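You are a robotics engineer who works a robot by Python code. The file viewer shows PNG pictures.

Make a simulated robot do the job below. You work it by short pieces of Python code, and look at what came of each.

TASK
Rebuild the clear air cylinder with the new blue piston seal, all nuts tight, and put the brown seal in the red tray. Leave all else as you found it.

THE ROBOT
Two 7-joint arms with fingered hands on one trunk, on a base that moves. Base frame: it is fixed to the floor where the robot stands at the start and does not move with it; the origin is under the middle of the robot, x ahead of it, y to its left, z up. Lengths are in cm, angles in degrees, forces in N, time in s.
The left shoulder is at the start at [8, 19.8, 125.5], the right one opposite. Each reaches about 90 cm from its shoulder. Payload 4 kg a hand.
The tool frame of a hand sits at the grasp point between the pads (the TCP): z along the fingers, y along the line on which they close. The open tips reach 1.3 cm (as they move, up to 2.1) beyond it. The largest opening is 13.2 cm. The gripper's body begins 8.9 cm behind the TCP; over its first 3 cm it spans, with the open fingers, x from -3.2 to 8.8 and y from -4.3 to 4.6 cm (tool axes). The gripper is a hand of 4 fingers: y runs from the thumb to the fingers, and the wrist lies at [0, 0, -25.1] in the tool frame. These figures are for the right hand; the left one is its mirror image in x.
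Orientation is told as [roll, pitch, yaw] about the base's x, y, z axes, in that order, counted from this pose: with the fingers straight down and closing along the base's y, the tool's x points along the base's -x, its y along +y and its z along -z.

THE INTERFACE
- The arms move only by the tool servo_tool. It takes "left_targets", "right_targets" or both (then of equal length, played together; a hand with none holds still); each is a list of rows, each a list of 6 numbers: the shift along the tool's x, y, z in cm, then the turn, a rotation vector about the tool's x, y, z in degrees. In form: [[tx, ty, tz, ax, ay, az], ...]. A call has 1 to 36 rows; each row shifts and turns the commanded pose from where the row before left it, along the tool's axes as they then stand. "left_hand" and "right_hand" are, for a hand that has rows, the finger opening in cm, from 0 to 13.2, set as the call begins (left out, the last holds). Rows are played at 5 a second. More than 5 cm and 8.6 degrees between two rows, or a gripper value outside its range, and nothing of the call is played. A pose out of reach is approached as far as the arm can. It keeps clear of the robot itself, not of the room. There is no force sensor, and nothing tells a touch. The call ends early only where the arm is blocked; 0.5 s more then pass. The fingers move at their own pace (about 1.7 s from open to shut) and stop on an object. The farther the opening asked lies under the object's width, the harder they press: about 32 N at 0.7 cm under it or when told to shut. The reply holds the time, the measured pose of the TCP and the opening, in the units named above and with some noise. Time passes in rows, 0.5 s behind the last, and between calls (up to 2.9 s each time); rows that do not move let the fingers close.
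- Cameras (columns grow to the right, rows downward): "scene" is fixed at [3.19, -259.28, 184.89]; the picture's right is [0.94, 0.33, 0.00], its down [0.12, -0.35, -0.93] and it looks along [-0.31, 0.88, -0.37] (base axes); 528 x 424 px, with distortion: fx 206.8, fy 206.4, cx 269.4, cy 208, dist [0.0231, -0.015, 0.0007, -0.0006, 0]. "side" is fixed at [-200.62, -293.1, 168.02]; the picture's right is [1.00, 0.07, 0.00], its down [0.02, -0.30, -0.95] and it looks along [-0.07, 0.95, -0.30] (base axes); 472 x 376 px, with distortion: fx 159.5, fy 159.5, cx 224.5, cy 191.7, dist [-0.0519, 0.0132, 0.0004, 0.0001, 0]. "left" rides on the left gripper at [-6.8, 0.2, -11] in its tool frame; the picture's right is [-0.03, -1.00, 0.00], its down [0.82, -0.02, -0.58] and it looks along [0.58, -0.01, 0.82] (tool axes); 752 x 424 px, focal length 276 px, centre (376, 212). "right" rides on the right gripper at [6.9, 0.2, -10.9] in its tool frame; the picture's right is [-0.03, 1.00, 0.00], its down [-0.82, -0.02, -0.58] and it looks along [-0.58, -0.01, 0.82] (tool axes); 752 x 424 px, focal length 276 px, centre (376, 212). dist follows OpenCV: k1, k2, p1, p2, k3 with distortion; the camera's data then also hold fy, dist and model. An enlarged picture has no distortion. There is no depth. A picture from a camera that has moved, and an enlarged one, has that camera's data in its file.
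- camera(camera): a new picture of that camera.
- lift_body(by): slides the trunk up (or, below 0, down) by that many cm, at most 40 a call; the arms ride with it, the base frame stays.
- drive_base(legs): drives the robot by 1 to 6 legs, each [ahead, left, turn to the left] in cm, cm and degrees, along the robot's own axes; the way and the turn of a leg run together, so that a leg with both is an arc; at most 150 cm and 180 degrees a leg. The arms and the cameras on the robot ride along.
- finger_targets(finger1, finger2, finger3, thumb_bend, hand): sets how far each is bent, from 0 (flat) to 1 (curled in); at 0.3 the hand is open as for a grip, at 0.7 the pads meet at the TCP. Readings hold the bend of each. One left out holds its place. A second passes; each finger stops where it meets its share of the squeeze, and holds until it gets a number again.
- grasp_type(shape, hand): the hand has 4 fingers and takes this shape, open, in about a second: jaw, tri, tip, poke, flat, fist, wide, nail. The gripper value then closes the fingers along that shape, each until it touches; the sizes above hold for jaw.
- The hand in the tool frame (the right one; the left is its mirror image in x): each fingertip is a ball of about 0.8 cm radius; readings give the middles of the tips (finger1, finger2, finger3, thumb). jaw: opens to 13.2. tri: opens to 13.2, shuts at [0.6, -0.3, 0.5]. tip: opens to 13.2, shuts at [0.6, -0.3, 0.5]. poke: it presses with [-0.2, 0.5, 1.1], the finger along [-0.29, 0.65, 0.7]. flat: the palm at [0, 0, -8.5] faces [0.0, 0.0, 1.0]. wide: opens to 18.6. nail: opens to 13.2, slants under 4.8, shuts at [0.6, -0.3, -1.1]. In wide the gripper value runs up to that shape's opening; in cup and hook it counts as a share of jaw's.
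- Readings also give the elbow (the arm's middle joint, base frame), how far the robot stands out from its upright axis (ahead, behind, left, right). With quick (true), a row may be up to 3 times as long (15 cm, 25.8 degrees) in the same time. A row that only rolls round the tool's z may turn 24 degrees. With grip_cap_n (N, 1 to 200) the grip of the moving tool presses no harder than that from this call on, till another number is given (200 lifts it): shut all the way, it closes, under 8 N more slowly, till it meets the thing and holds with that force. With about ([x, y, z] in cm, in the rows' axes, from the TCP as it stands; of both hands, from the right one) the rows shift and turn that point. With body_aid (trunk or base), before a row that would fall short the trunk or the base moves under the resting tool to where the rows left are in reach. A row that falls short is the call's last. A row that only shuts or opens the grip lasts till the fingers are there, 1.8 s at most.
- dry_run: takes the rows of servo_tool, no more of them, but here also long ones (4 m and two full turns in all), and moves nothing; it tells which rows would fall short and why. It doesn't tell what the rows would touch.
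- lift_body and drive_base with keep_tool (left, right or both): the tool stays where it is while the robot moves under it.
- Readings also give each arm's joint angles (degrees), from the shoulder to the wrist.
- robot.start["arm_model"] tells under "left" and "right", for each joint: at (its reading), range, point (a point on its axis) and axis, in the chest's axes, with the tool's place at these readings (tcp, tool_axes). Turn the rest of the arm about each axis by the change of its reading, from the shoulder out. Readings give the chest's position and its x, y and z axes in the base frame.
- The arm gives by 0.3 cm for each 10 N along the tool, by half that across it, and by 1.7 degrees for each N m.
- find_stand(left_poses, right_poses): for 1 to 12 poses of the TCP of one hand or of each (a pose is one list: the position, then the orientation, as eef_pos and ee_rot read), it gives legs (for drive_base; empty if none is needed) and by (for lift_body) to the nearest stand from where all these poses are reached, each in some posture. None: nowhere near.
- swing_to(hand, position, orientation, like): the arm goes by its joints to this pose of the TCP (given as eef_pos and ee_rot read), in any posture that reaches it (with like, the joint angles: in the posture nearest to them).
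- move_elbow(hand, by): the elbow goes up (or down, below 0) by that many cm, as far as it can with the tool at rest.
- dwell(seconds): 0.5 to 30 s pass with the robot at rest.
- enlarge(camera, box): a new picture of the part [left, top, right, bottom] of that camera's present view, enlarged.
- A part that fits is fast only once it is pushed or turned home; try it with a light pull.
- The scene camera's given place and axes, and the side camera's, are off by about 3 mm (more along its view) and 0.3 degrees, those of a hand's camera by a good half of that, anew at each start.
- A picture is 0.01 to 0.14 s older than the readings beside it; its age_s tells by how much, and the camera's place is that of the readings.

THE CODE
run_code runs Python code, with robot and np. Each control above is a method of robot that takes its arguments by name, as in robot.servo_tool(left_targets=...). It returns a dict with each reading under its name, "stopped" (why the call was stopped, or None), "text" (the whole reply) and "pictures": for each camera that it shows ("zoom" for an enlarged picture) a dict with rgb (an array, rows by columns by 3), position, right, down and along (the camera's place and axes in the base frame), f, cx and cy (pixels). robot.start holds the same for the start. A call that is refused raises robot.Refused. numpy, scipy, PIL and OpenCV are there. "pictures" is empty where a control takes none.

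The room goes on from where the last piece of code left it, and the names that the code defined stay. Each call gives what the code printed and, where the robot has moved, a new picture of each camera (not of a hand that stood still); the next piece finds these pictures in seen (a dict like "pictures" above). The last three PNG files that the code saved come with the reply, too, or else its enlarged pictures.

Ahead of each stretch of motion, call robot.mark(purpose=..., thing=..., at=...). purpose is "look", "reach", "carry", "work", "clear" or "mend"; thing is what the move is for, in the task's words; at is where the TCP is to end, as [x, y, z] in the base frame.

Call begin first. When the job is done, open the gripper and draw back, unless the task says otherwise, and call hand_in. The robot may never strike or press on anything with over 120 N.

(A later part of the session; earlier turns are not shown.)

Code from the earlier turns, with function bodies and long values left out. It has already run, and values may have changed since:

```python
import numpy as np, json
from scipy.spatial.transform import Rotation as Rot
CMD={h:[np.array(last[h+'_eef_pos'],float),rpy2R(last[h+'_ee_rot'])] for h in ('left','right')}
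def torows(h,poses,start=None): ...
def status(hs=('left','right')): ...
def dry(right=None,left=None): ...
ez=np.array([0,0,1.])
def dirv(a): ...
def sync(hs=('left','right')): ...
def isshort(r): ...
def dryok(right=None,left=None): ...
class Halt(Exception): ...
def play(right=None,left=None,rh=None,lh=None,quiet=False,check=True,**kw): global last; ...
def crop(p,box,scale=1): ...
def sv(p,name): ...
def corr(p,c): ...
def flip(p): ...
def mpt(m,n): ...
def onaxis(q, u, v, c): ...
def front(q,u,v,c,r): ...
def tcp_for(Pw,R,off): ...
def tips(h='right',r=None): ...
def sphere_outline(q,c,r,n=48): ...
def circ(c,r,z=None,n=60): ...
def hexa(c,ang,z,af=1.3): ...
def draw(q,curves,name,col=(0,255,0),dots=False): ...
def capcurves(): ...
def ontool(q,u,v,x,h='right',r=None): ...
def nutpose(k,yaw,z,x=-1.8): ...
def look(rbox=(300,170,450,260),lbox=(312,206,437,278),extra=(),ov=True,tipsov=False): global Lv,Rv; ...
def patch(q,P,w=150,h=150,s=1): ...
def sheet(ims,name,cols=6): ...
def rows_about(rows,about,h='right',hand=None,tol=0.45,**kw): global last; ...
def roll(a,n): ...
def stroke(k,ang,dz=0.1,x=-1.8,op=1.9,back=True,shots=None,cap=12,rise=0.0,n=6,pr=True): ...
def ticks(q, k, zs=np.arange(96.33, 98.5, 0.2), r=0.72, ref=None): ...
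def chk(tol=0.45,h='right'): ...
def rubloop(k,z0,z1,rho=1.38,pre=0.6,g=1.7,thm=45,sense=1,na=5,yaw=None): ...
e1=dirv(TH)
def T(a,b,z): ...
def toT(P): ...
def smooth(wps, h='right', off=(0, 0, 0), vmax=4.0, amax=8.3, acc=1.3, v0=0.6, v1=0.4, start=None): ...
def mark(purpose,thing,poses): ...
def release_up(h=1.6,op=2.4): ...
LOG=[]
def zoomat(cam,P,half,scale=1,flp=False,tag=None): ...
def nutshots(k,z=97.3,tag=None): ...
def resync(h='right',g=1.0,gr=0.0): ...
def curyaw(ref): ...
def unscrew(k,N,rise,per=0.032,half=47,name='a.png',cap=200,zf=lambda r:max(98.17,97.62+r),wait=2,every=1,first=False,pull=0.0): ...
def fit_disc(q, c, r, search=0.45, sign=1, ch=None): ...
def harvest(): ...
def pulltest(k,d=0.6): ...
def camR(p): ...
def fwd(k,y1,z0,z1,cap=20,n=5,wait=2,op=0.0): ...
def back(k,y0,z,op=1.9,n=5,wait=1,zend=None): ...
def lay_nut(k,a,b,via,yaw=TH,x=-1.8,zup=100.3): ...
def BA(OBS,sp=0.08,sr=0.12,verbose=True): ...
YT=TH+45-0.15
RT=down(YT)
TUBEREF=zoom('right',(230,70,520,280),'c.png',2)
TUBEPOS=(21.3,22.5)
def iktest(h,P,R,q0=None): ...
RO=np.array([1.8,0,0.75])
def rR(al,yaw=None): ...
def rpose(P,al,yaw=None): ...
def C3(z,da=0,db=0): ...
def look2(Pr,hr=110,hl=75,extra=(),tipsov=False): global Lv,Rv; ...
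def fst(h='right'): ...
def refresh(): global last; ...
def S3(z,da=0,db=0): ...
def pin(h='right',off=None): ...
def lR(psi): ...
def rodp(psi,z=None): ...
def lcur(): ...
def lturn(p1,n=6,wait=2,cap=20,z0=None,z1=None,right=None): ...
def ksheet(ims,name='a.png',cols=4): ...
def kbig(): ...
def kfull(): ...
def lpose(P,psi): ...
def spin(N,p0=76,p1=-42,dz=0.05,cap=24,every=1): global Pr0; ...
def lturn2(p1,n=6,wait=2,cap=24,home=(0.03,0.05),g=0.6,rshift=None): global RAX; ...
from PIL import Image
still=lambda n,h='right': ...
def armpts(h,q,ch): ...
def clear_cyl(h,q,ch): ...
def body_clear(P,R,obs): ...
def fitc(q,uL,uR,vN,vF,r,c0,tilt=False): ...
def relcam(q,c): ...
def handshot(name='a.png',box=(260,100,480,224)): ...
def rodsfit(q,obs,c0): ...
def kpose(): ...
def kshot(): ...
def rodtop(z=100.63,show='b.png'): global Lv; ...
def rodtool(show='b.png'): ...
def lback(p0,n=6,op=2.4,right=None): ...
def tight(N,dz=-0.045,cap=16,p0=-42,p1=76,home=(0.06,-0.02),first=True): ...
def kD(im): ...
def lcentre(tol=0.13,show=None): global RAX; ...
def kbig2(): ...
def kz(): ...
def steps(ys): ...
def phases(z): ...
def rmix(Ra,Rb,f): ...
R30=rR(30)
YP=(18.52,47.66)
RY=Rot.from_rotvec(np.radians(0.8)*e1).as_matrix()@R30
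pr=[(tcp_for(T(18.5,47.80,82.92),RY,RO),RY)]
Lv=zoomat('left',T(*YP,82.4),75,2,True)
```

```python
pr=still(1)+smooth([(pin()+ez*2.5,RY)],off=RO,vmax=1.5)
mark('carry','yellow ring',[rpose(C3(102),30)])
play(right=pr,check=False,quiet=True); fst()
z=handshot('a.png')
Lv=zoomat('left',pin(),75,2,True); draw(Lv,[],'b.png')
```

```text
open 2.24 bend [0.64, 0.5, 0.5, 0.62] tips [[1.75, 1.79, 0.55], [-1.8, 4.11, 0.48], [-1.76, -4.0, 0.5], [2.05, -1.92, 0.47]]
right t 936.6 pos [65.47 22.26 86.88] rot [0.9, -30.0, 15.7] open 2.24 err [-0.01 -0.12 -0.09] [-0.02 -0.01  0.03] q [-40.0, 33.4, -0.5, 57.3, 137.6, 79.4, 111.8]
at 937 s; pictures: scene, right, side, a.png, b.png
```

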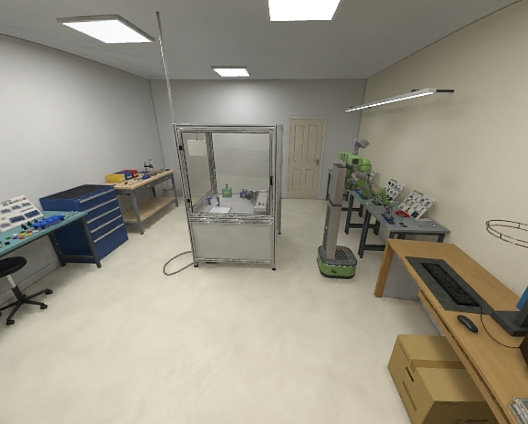

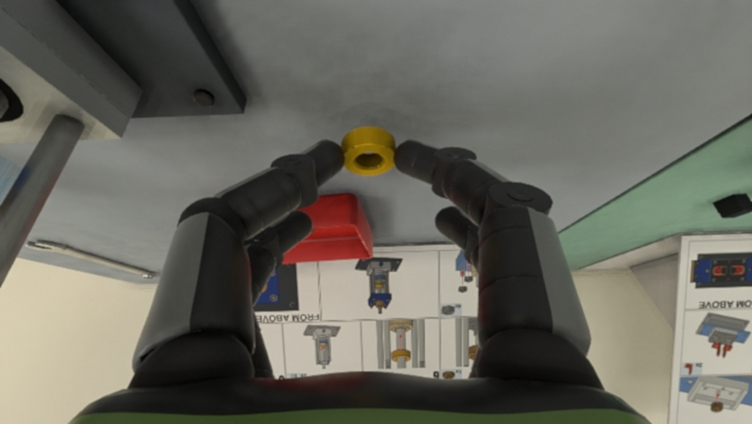

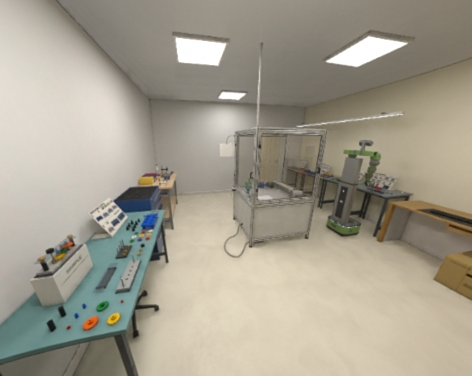

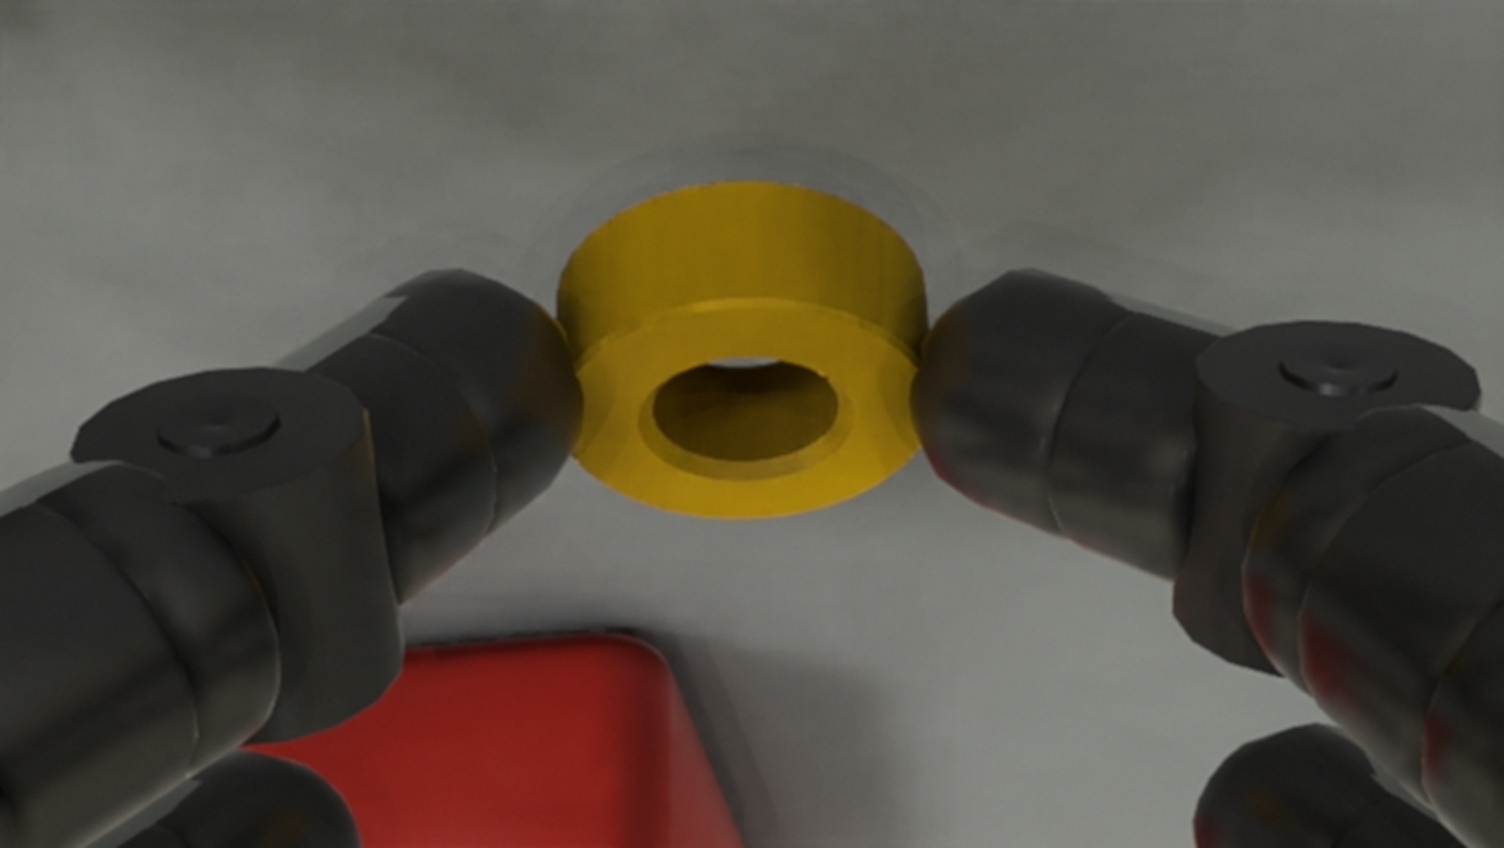

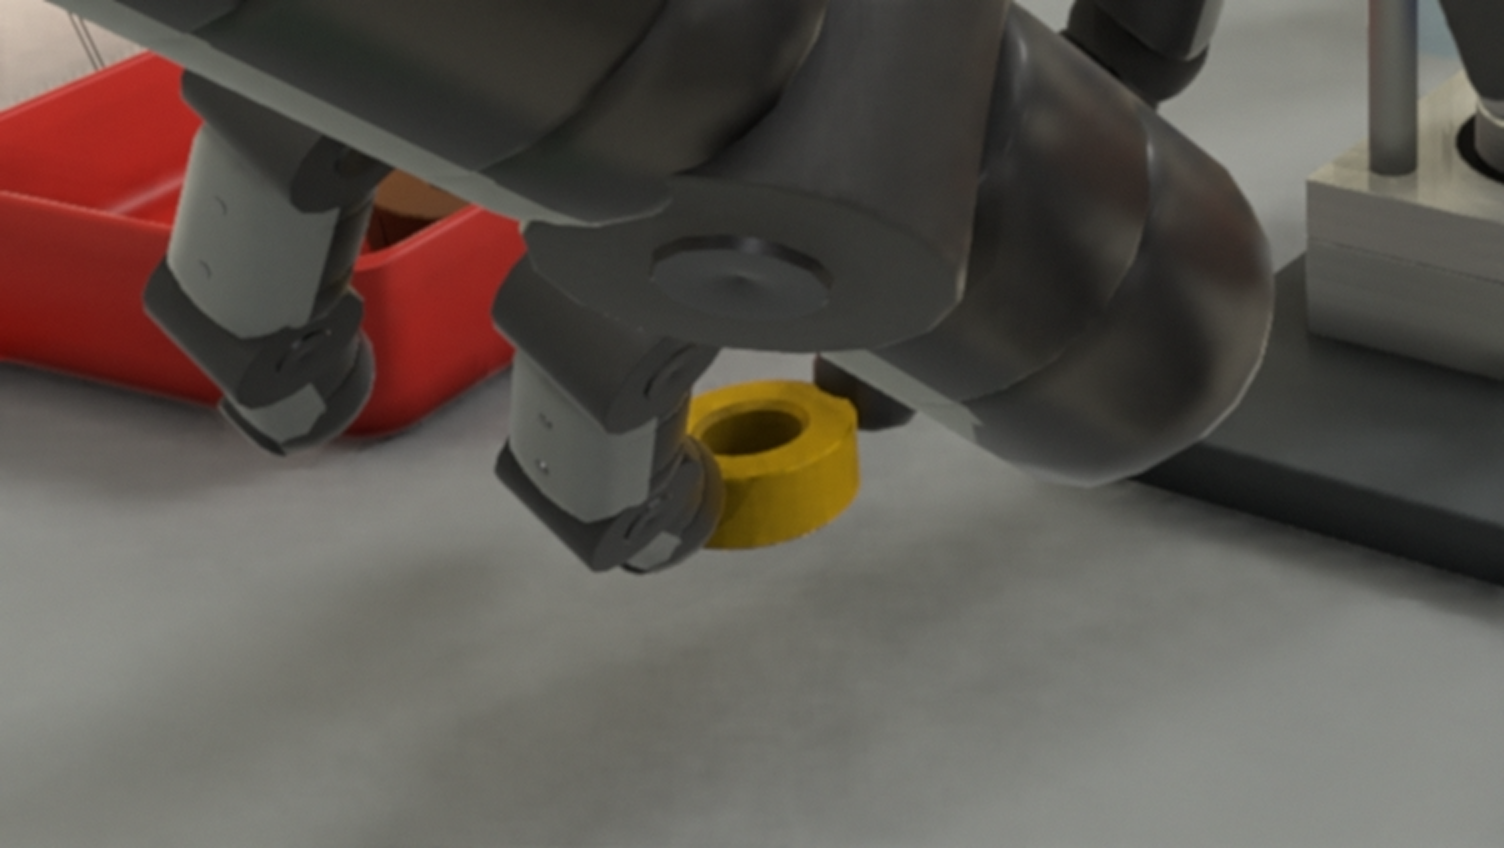

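```python
pr=smooth([(T(18.5,47.4,89),RY),(T(17.8,46.7,97),RY),(T(15.2,42.3,103),RY),(C3(103.3,.4,1.5),RY),(C3(102.2,0,0.05),RY)],off=RO)
mark('carry','yellow ring',pr)
play(right=pr,quiet=True); fst()
z=handshot('a.png')
Lv=zoomat('left',C3(100.5),75,2,True); draw(Lv,[np.array([C3(96),C3(103)])],'b.png')
```

```text
open 2.23 bend [0.64, 0.5, 0.5, 0.62] tips [[1.75, 1.79, 0.55], [-1.8, 4.11, 0.48], [-1.76, -4.0, 0.5], [2.05, -1.92, 0.47]]
right t 939.2 pos [ 63.57   8.19 103.7 ] rot [1.0, -30.0, 15.7] open 2.23 err [-0.02 -0.02 -0.05] [0.07 0.01 0.08] q [-30.9, 4.8, 27.2, 95.6, 121.6, 125.1, 71.1]
at 939 s; pictures: scene, right, side, a.png, b.png
```

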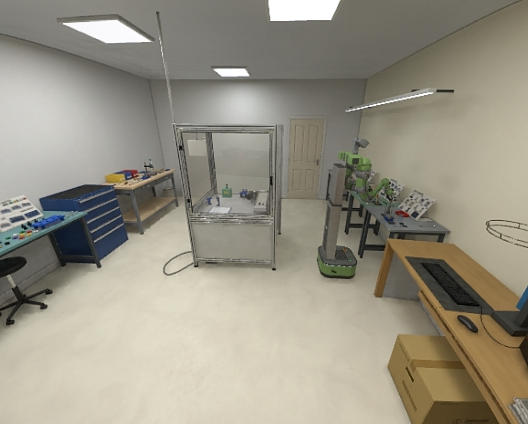

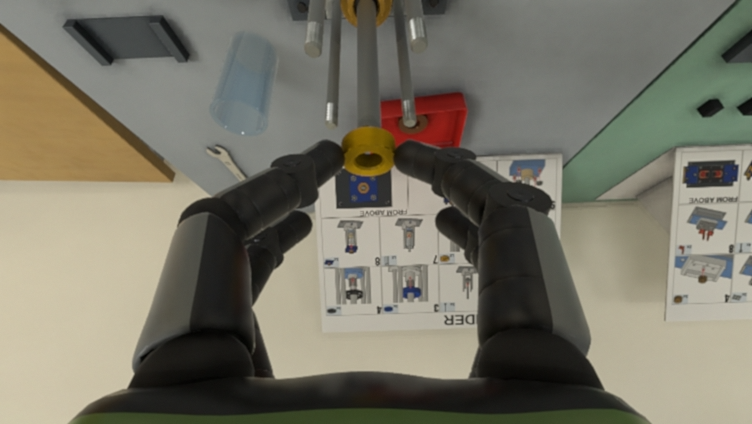

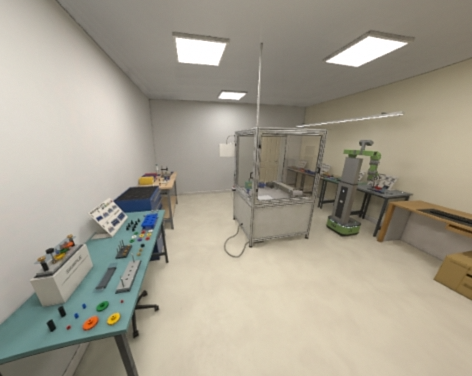

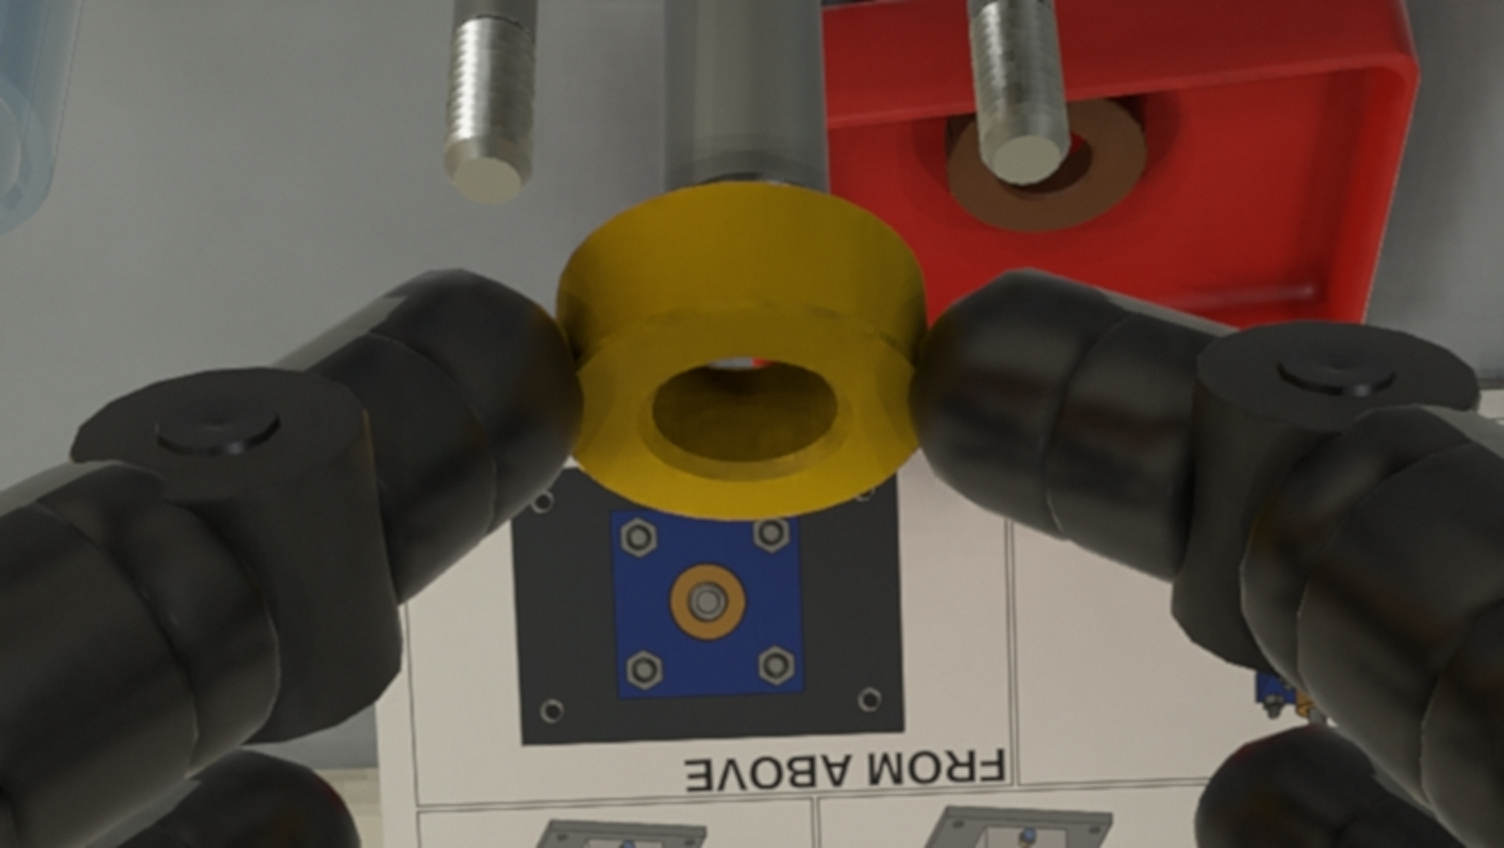

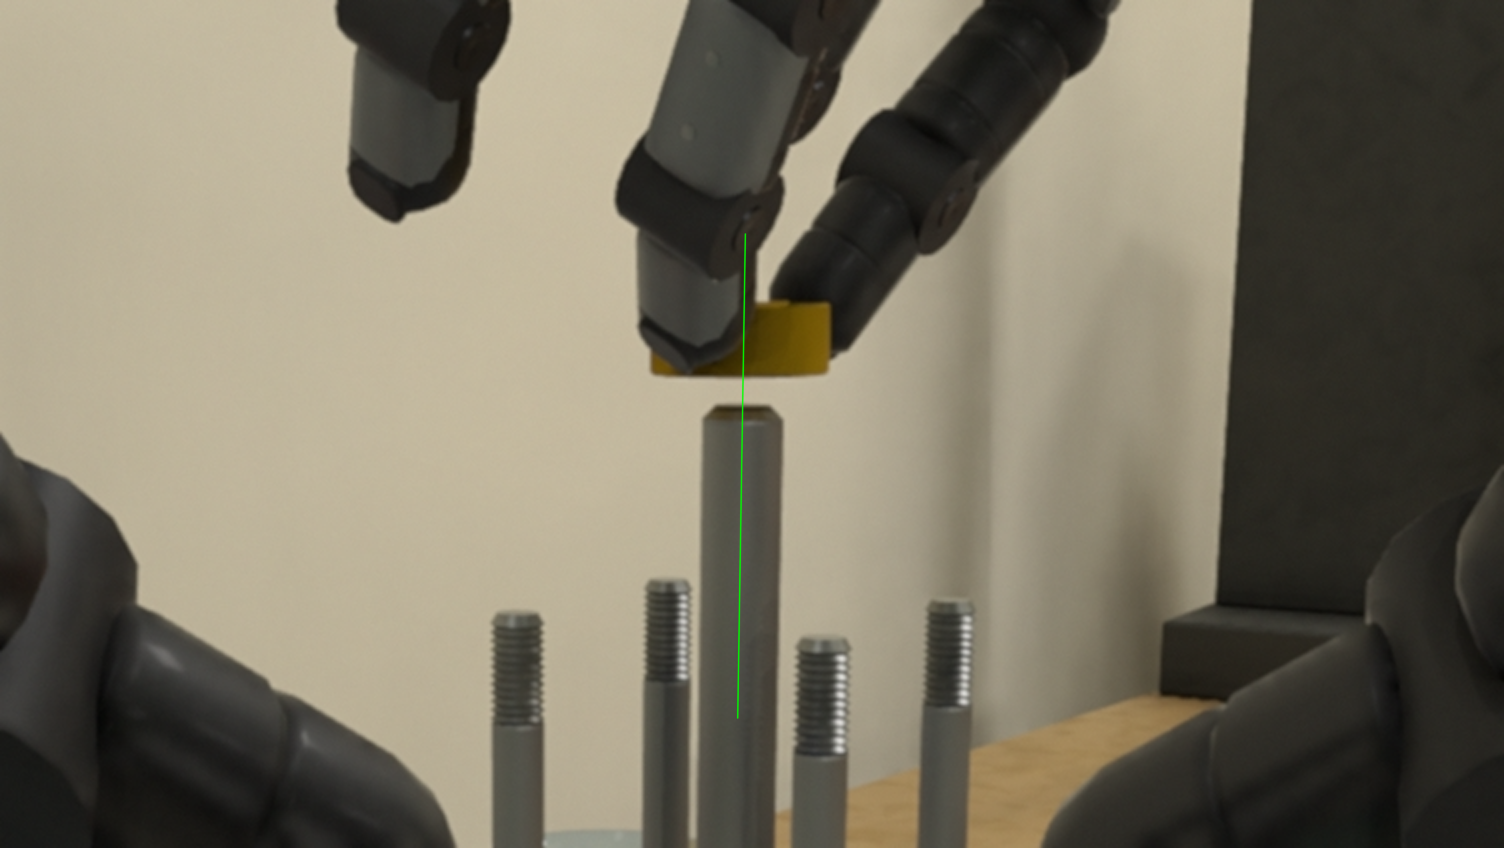

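```python
DA,DB=-0.05,0.07
pr=smooth([(C3(101.8,DA,DB),RY),(C3(99.6,DA,DB),RY)],off=RO,vmax=0.6,v0=0.4)
mark('carry','yellow ring',[rpose(C3(91.15),30)])
play(right=pr,quiet=True); fst()
z=handshot('a.png')
Lv=zoomat('left',C3(99),75,2,True); draw(Lv,[np.array([C3(96),C3(103)])],'b.png')
```

```text
open 2.22 bend [0.64, 0.5, 0.5, 0.62] tips [[1.75, 1.81, 0.55], [-1.8, 4.11, 0.48], [-1.76, -4.0, 0.5], [2.05, -1.92, 0.47]]
right t 940.6 pos [ 63.63   8.13 101.02] rot [0.9, -30.0, 15.6] open 2.22 err [ 0.09 -0.09 -0.13] [-0.02 -0.01 -0.07] q [-30.9, 4.3, 23.9, 95.5, 125.1, 119.3, 75.5]
at 941 s; pictures: scene, right, side, a.png, b.png
```

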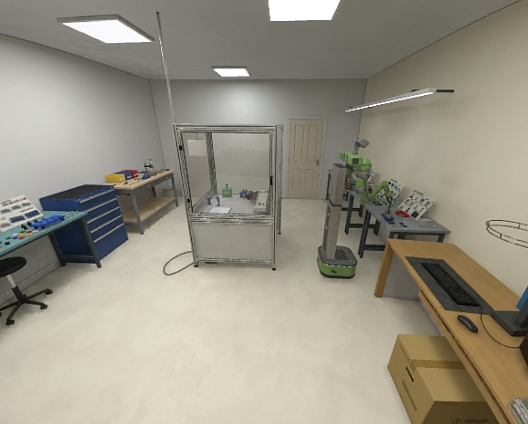

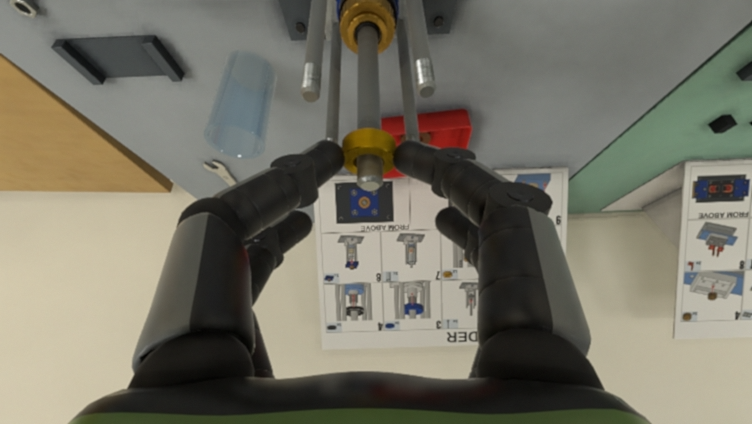

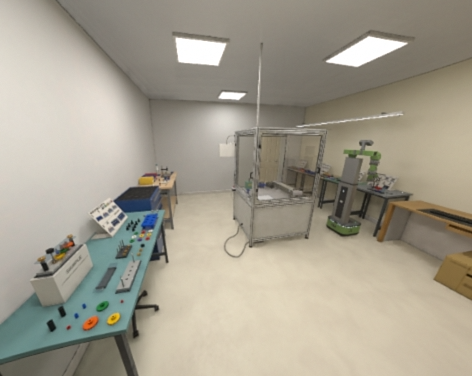

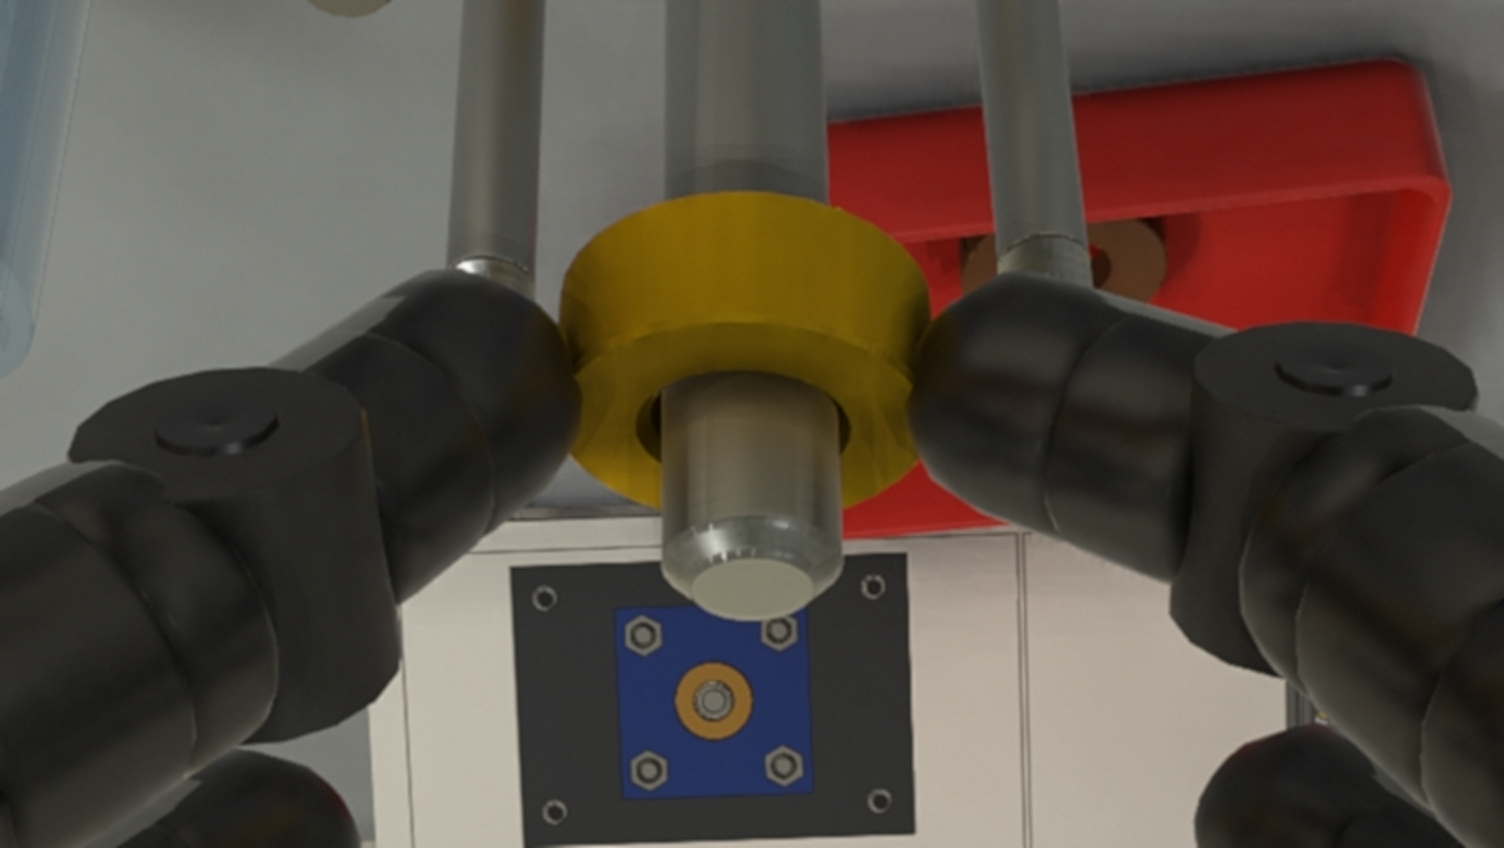

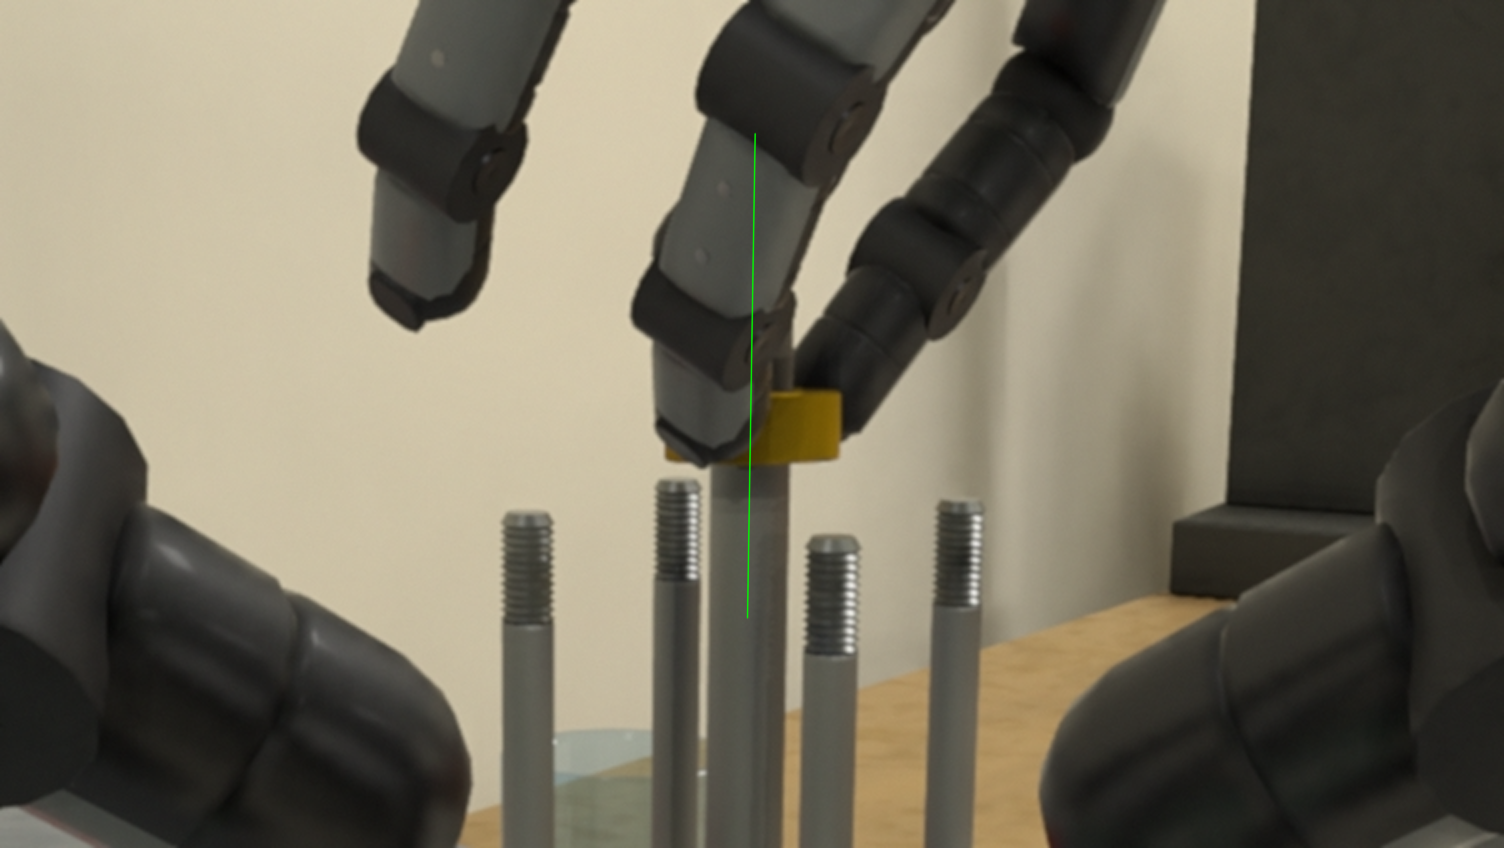

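```python
DA,DB=0.0,0.07
pr=smooth([(C3(95.5,DA,DB),RY)],off=RO,vmax=1.1,v1=1.0)
play(right=pr,quiet=True); print(chk(0.3)); fst()
pr=smooth([(C3(91.7,DA,DB),RY)],off=RO,vmax=1.1,v0=1.0)
play(right=pr,quiet=True); fst()
z=handshot('a.png',(260,80,480,204))
Lv=zoomat('left',C3(91),75,2,True); draw(Lv,[np.array([C3(94),C3(103)])],'b.png')
```

```text
[-0.04  0.02 -0.03]
open 2.23 bend [0.64, 0.5, 0.5, 0.62] tips [[1.75, 1.81, 0.55], [-1.8, 4.11, 0.48], [-1.76, -4.0, 0.5], [2.05, -1.92, 0.47]]
right t 941.9 pos [63.55  8.25 97.02] rot [0.9, -30.0, 15.7] open 2.23 err [-0.04  0.02 -0.03] [-0.02 -0.01  0.03] q [-30.9, 3.8, 19.2, 94.3, 130.0, 110.2, 82.0]
open 2.22 bend [0.64, 0.5, 0.5, 0.62] tips [[1.75, 1.81, 0.55], [-1.8, 4.11, 0.48], [-1.76, -4.0, 0.5], [2.05, -1.92, 0.47]]
right t 943.2 pos [63.53  8.22 93.19] rot [0.9, -29.9, 15.6] open 2.22 err [-0.06 -0.01 -0.06] [-0.05  0.09 -0.07] q [-30.9, 3.9, 15.2, 91.9, 134.0, 101.8, 87.5]
at 943 s; pictures: scene, right, side, a.png, b.png
```

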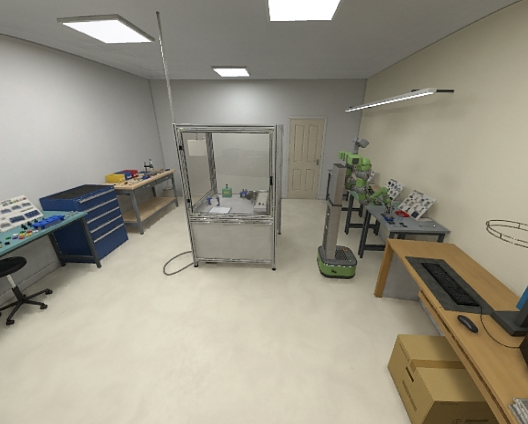

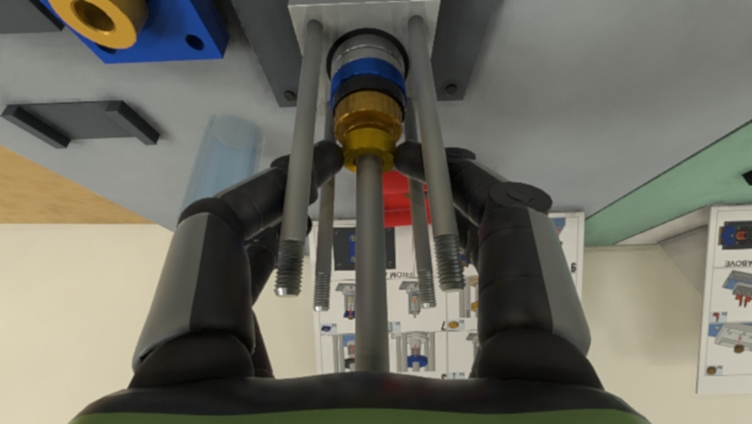

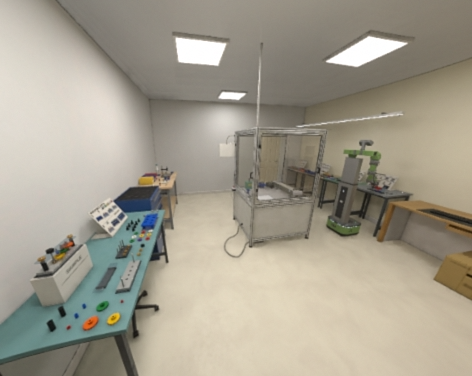

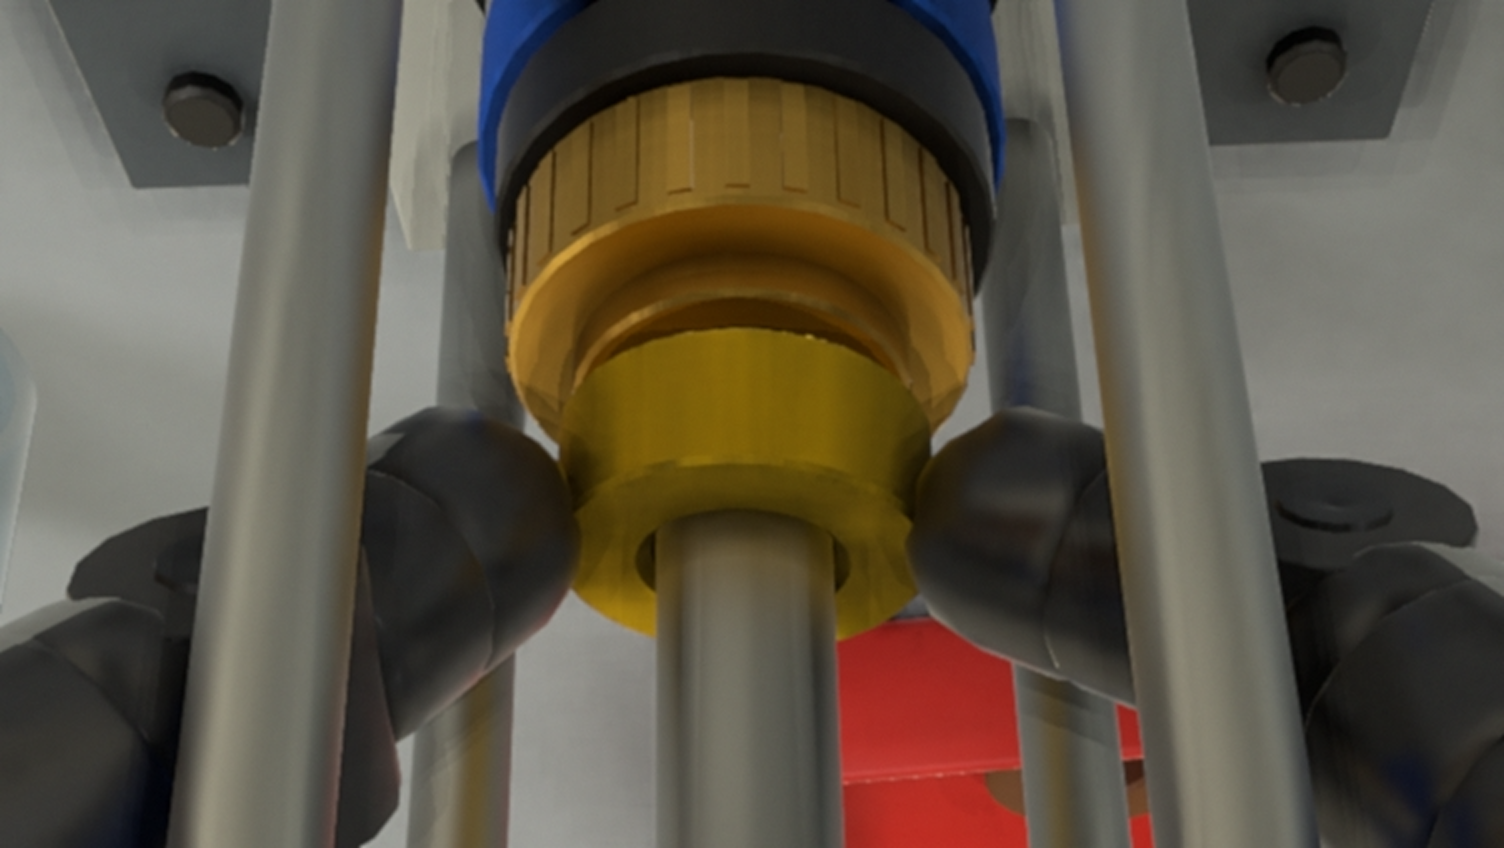

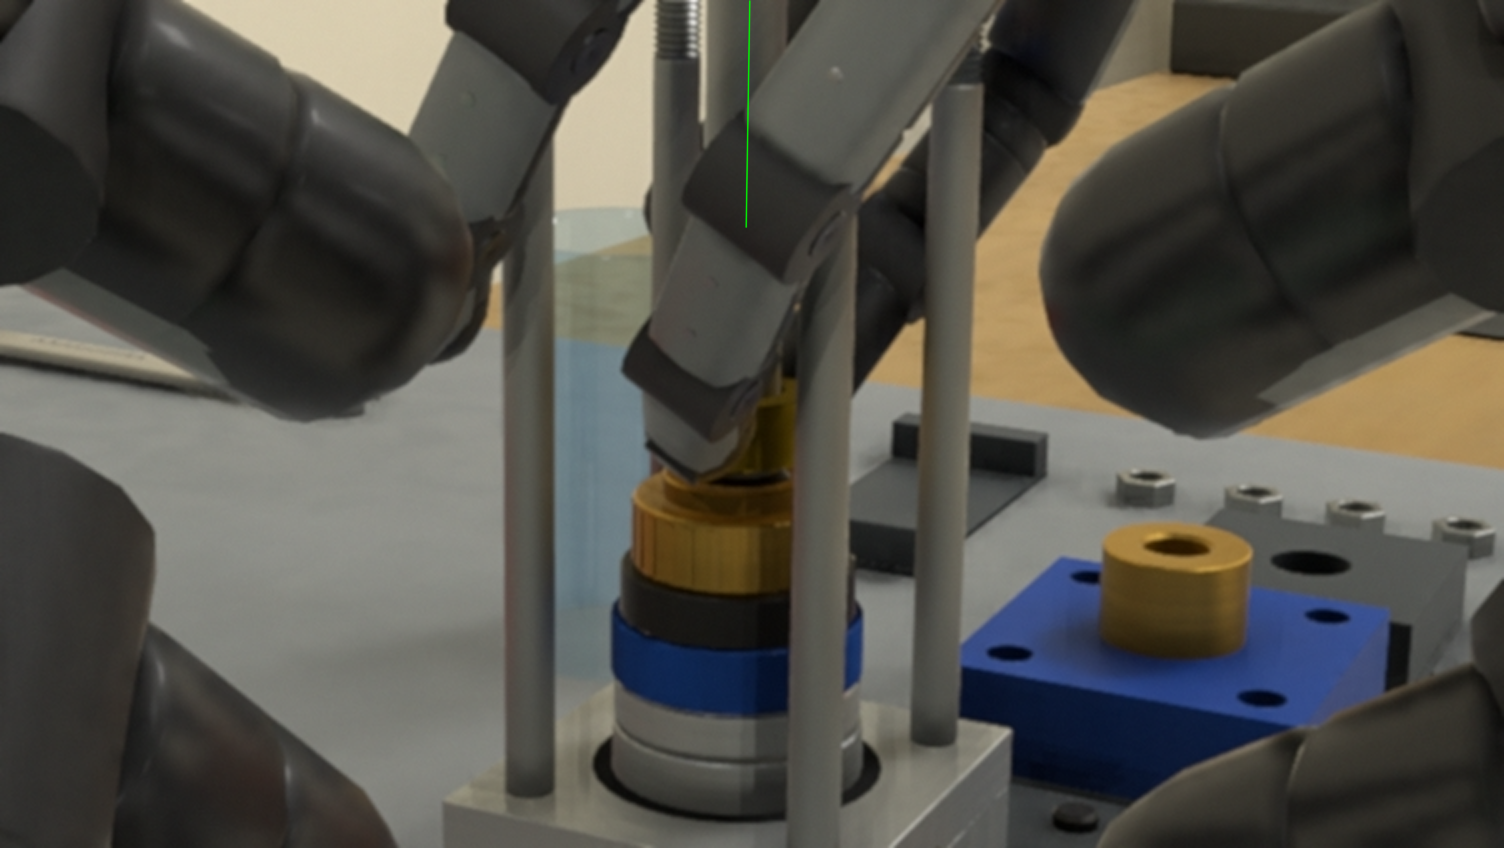

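```python
pr=[rpose(C3(zz,DA,DB),30) for zz in (91.4,91.15,91.02)]
pr=[(tcp_for(C3(zz,DA,DB),RY,RO),RY) for zz in (91.4,91.15,91.03)]
mark('work','yellow ring',pr)
play(right=pr,quiet=True,check=False); fst()
z=zoomat('right',C3(90.7),120,2,True); print(z['f'],z['cx'],z['cy']); draw(z,[],'a.png')
Lv=zoomat('left',C3(91),63,2,True); draw(Lv,[],'b.png')
```

```text
open 2.19 bend [0.64, 0.5, 0.5, 0.62] tips [[1.75, 1.81, 0.55], [-1.8, 4.11, 0.48], [-1.76, -4.0, 0.5], [1.96, -1.9, 0.38]]
right t 944.0 pos [63.61  8.22 92.69] rot [0.8, -30.1, 15.6] open 2.19 err [ 0.02 -0.01  0.11] [-0.07 -0.13 -0.12] q [-30.9, 3.9, 14.7, 91.6, 134.5, 100.6, 88.3]
1729.8 706.7 68.5
at 944 s; pictures: scene, right, side, a.png, b.png
```

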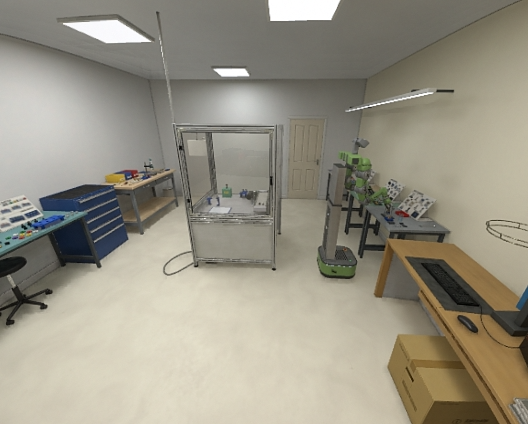

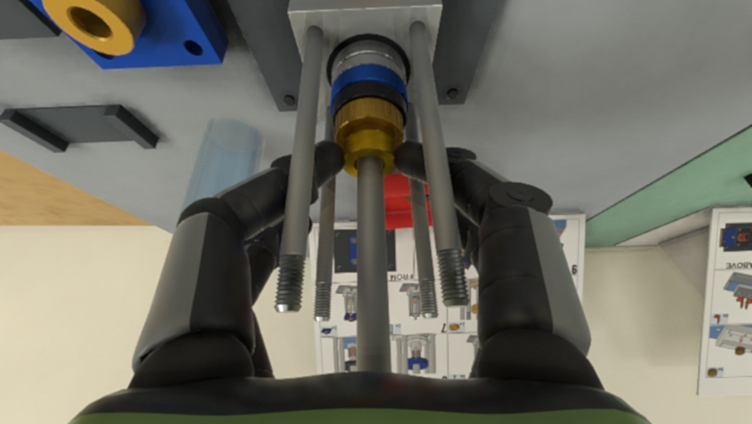

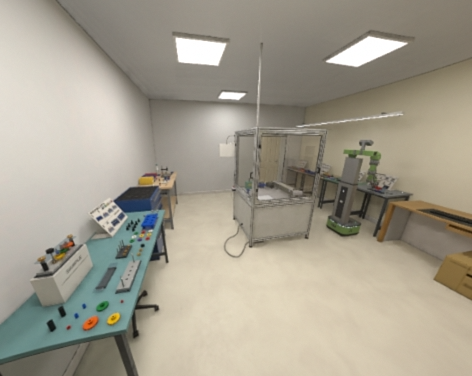

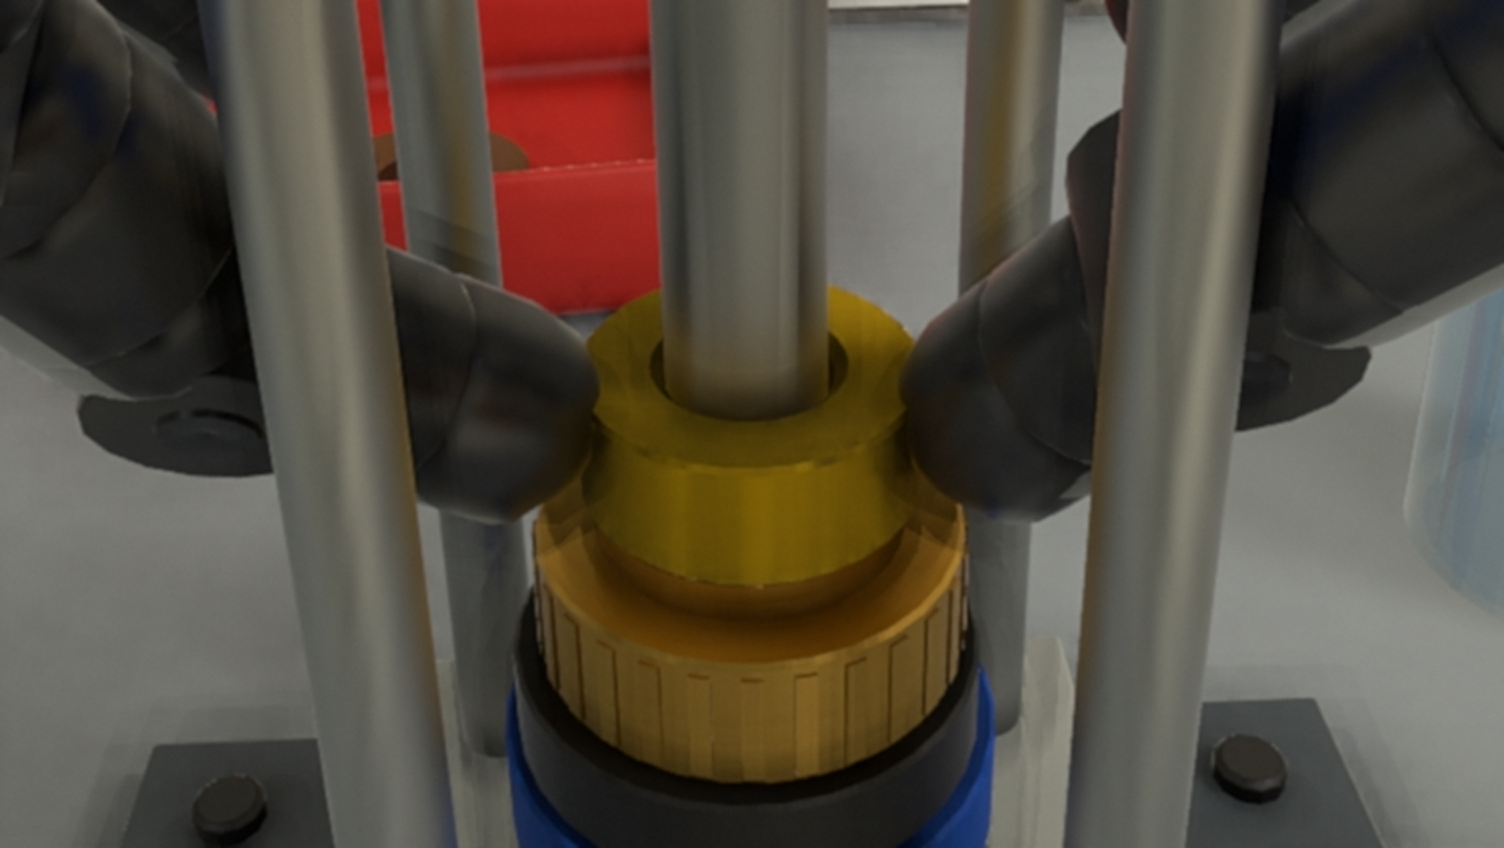

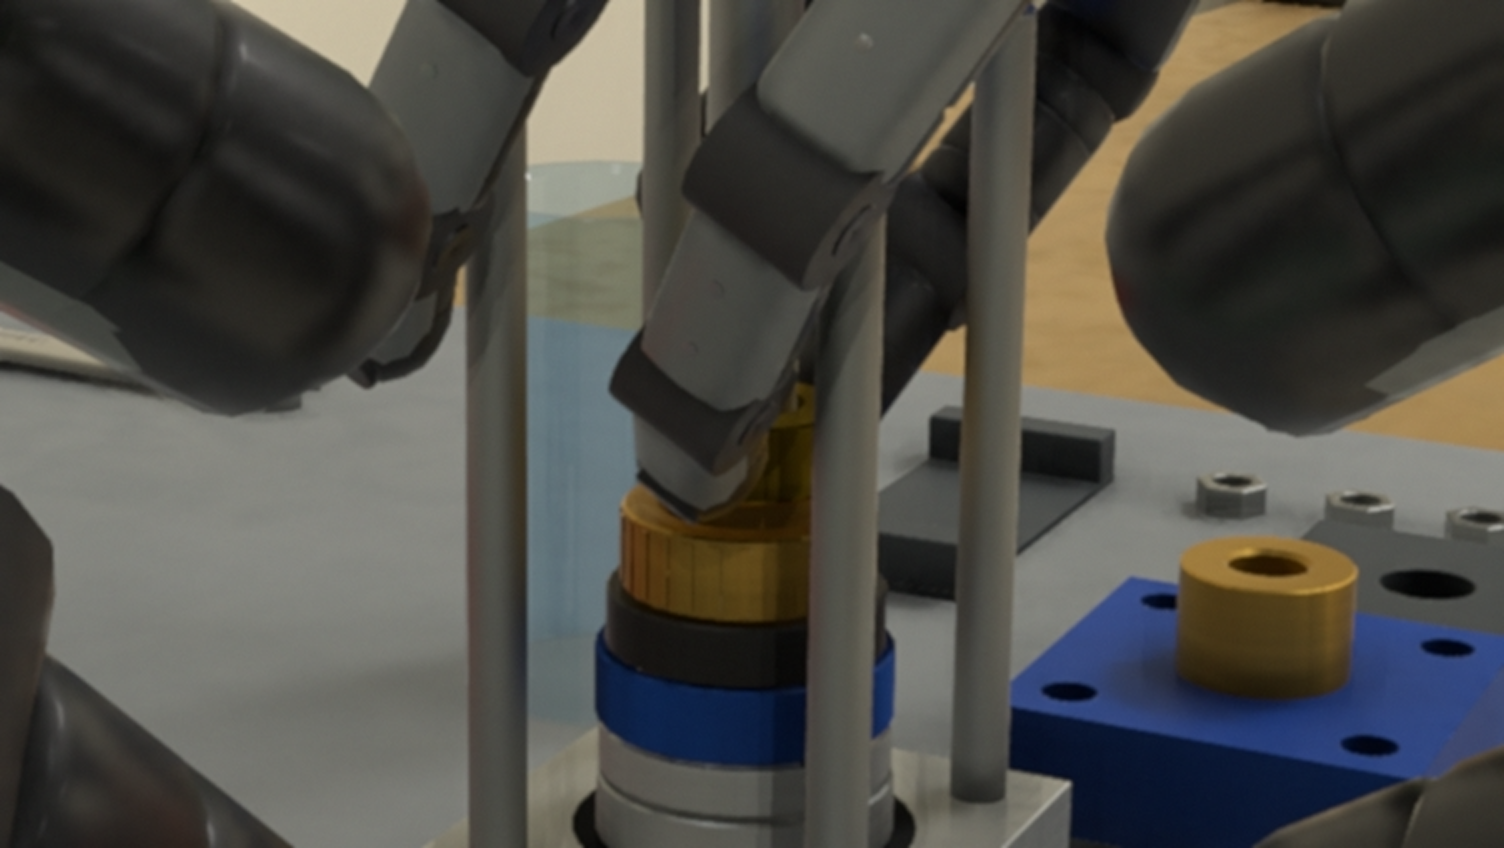

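```python
Image.fromarray(TUBEREF['rgb']).save('a.png'); print(TUBEREF['f'],TUBEREF['cx'],TUBEREF['cy'],toT(np.array(TUBEREF['position'])),TUBEREF['rgb'].shape)
print(TUBEPOS,YT,RT)
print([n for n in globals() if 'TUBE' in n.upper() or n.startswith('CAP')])
P1=tcp_for(C3(102.8,0,0),R30,RO)
wps=[(tcp_for(C3(97,0,0.05),R30,RO),R30),(P1,R30),(C3(104.5,3,-4),rmix(R30,RT,.35)),(T(20.2,24.5,101.5),rmix(R30,RT,.8)),(T(*TUBEPOS,94.5),RT)]
pr=still(4)+smooth(wps)
print(len(pr),dryok(right=pr)); print([tuple(toT(P).round(1).tolist()) for P,R in pr])
print([(l[0],l[1]) for l in LOG])
```

```text
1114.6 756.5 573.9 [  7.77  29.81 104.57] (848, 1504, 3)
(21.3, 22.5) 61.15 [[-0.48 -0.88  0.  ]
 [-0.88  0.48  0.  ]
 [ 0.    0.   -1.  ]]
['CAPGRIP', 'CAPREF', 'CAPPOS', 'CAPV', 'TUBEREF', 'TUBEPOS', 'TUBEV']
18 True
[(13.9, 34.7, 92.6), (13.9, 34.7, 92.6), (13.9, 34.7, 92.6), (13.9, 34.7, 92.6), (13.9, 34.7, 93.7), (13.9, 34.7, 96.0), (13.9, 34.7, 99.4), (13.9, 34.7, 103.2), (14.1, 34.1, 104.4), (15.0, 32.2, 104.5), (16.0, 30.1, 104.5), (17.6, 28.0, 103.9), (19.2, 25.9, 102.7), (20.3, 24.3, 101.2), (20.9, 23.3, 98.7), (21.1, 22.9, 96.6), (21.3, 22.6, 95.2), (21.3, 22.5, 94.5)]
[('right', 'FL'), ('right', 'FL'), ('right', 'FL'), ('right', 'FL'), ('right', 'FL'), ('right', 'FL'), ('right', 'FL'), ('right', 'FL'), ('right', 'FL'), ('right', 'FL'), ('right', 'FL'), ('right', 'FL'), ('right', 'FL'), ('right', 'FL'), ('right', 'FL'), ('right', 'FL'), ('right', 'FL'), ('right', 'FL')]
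at 944 s; pictures: scene, side, a.png
```

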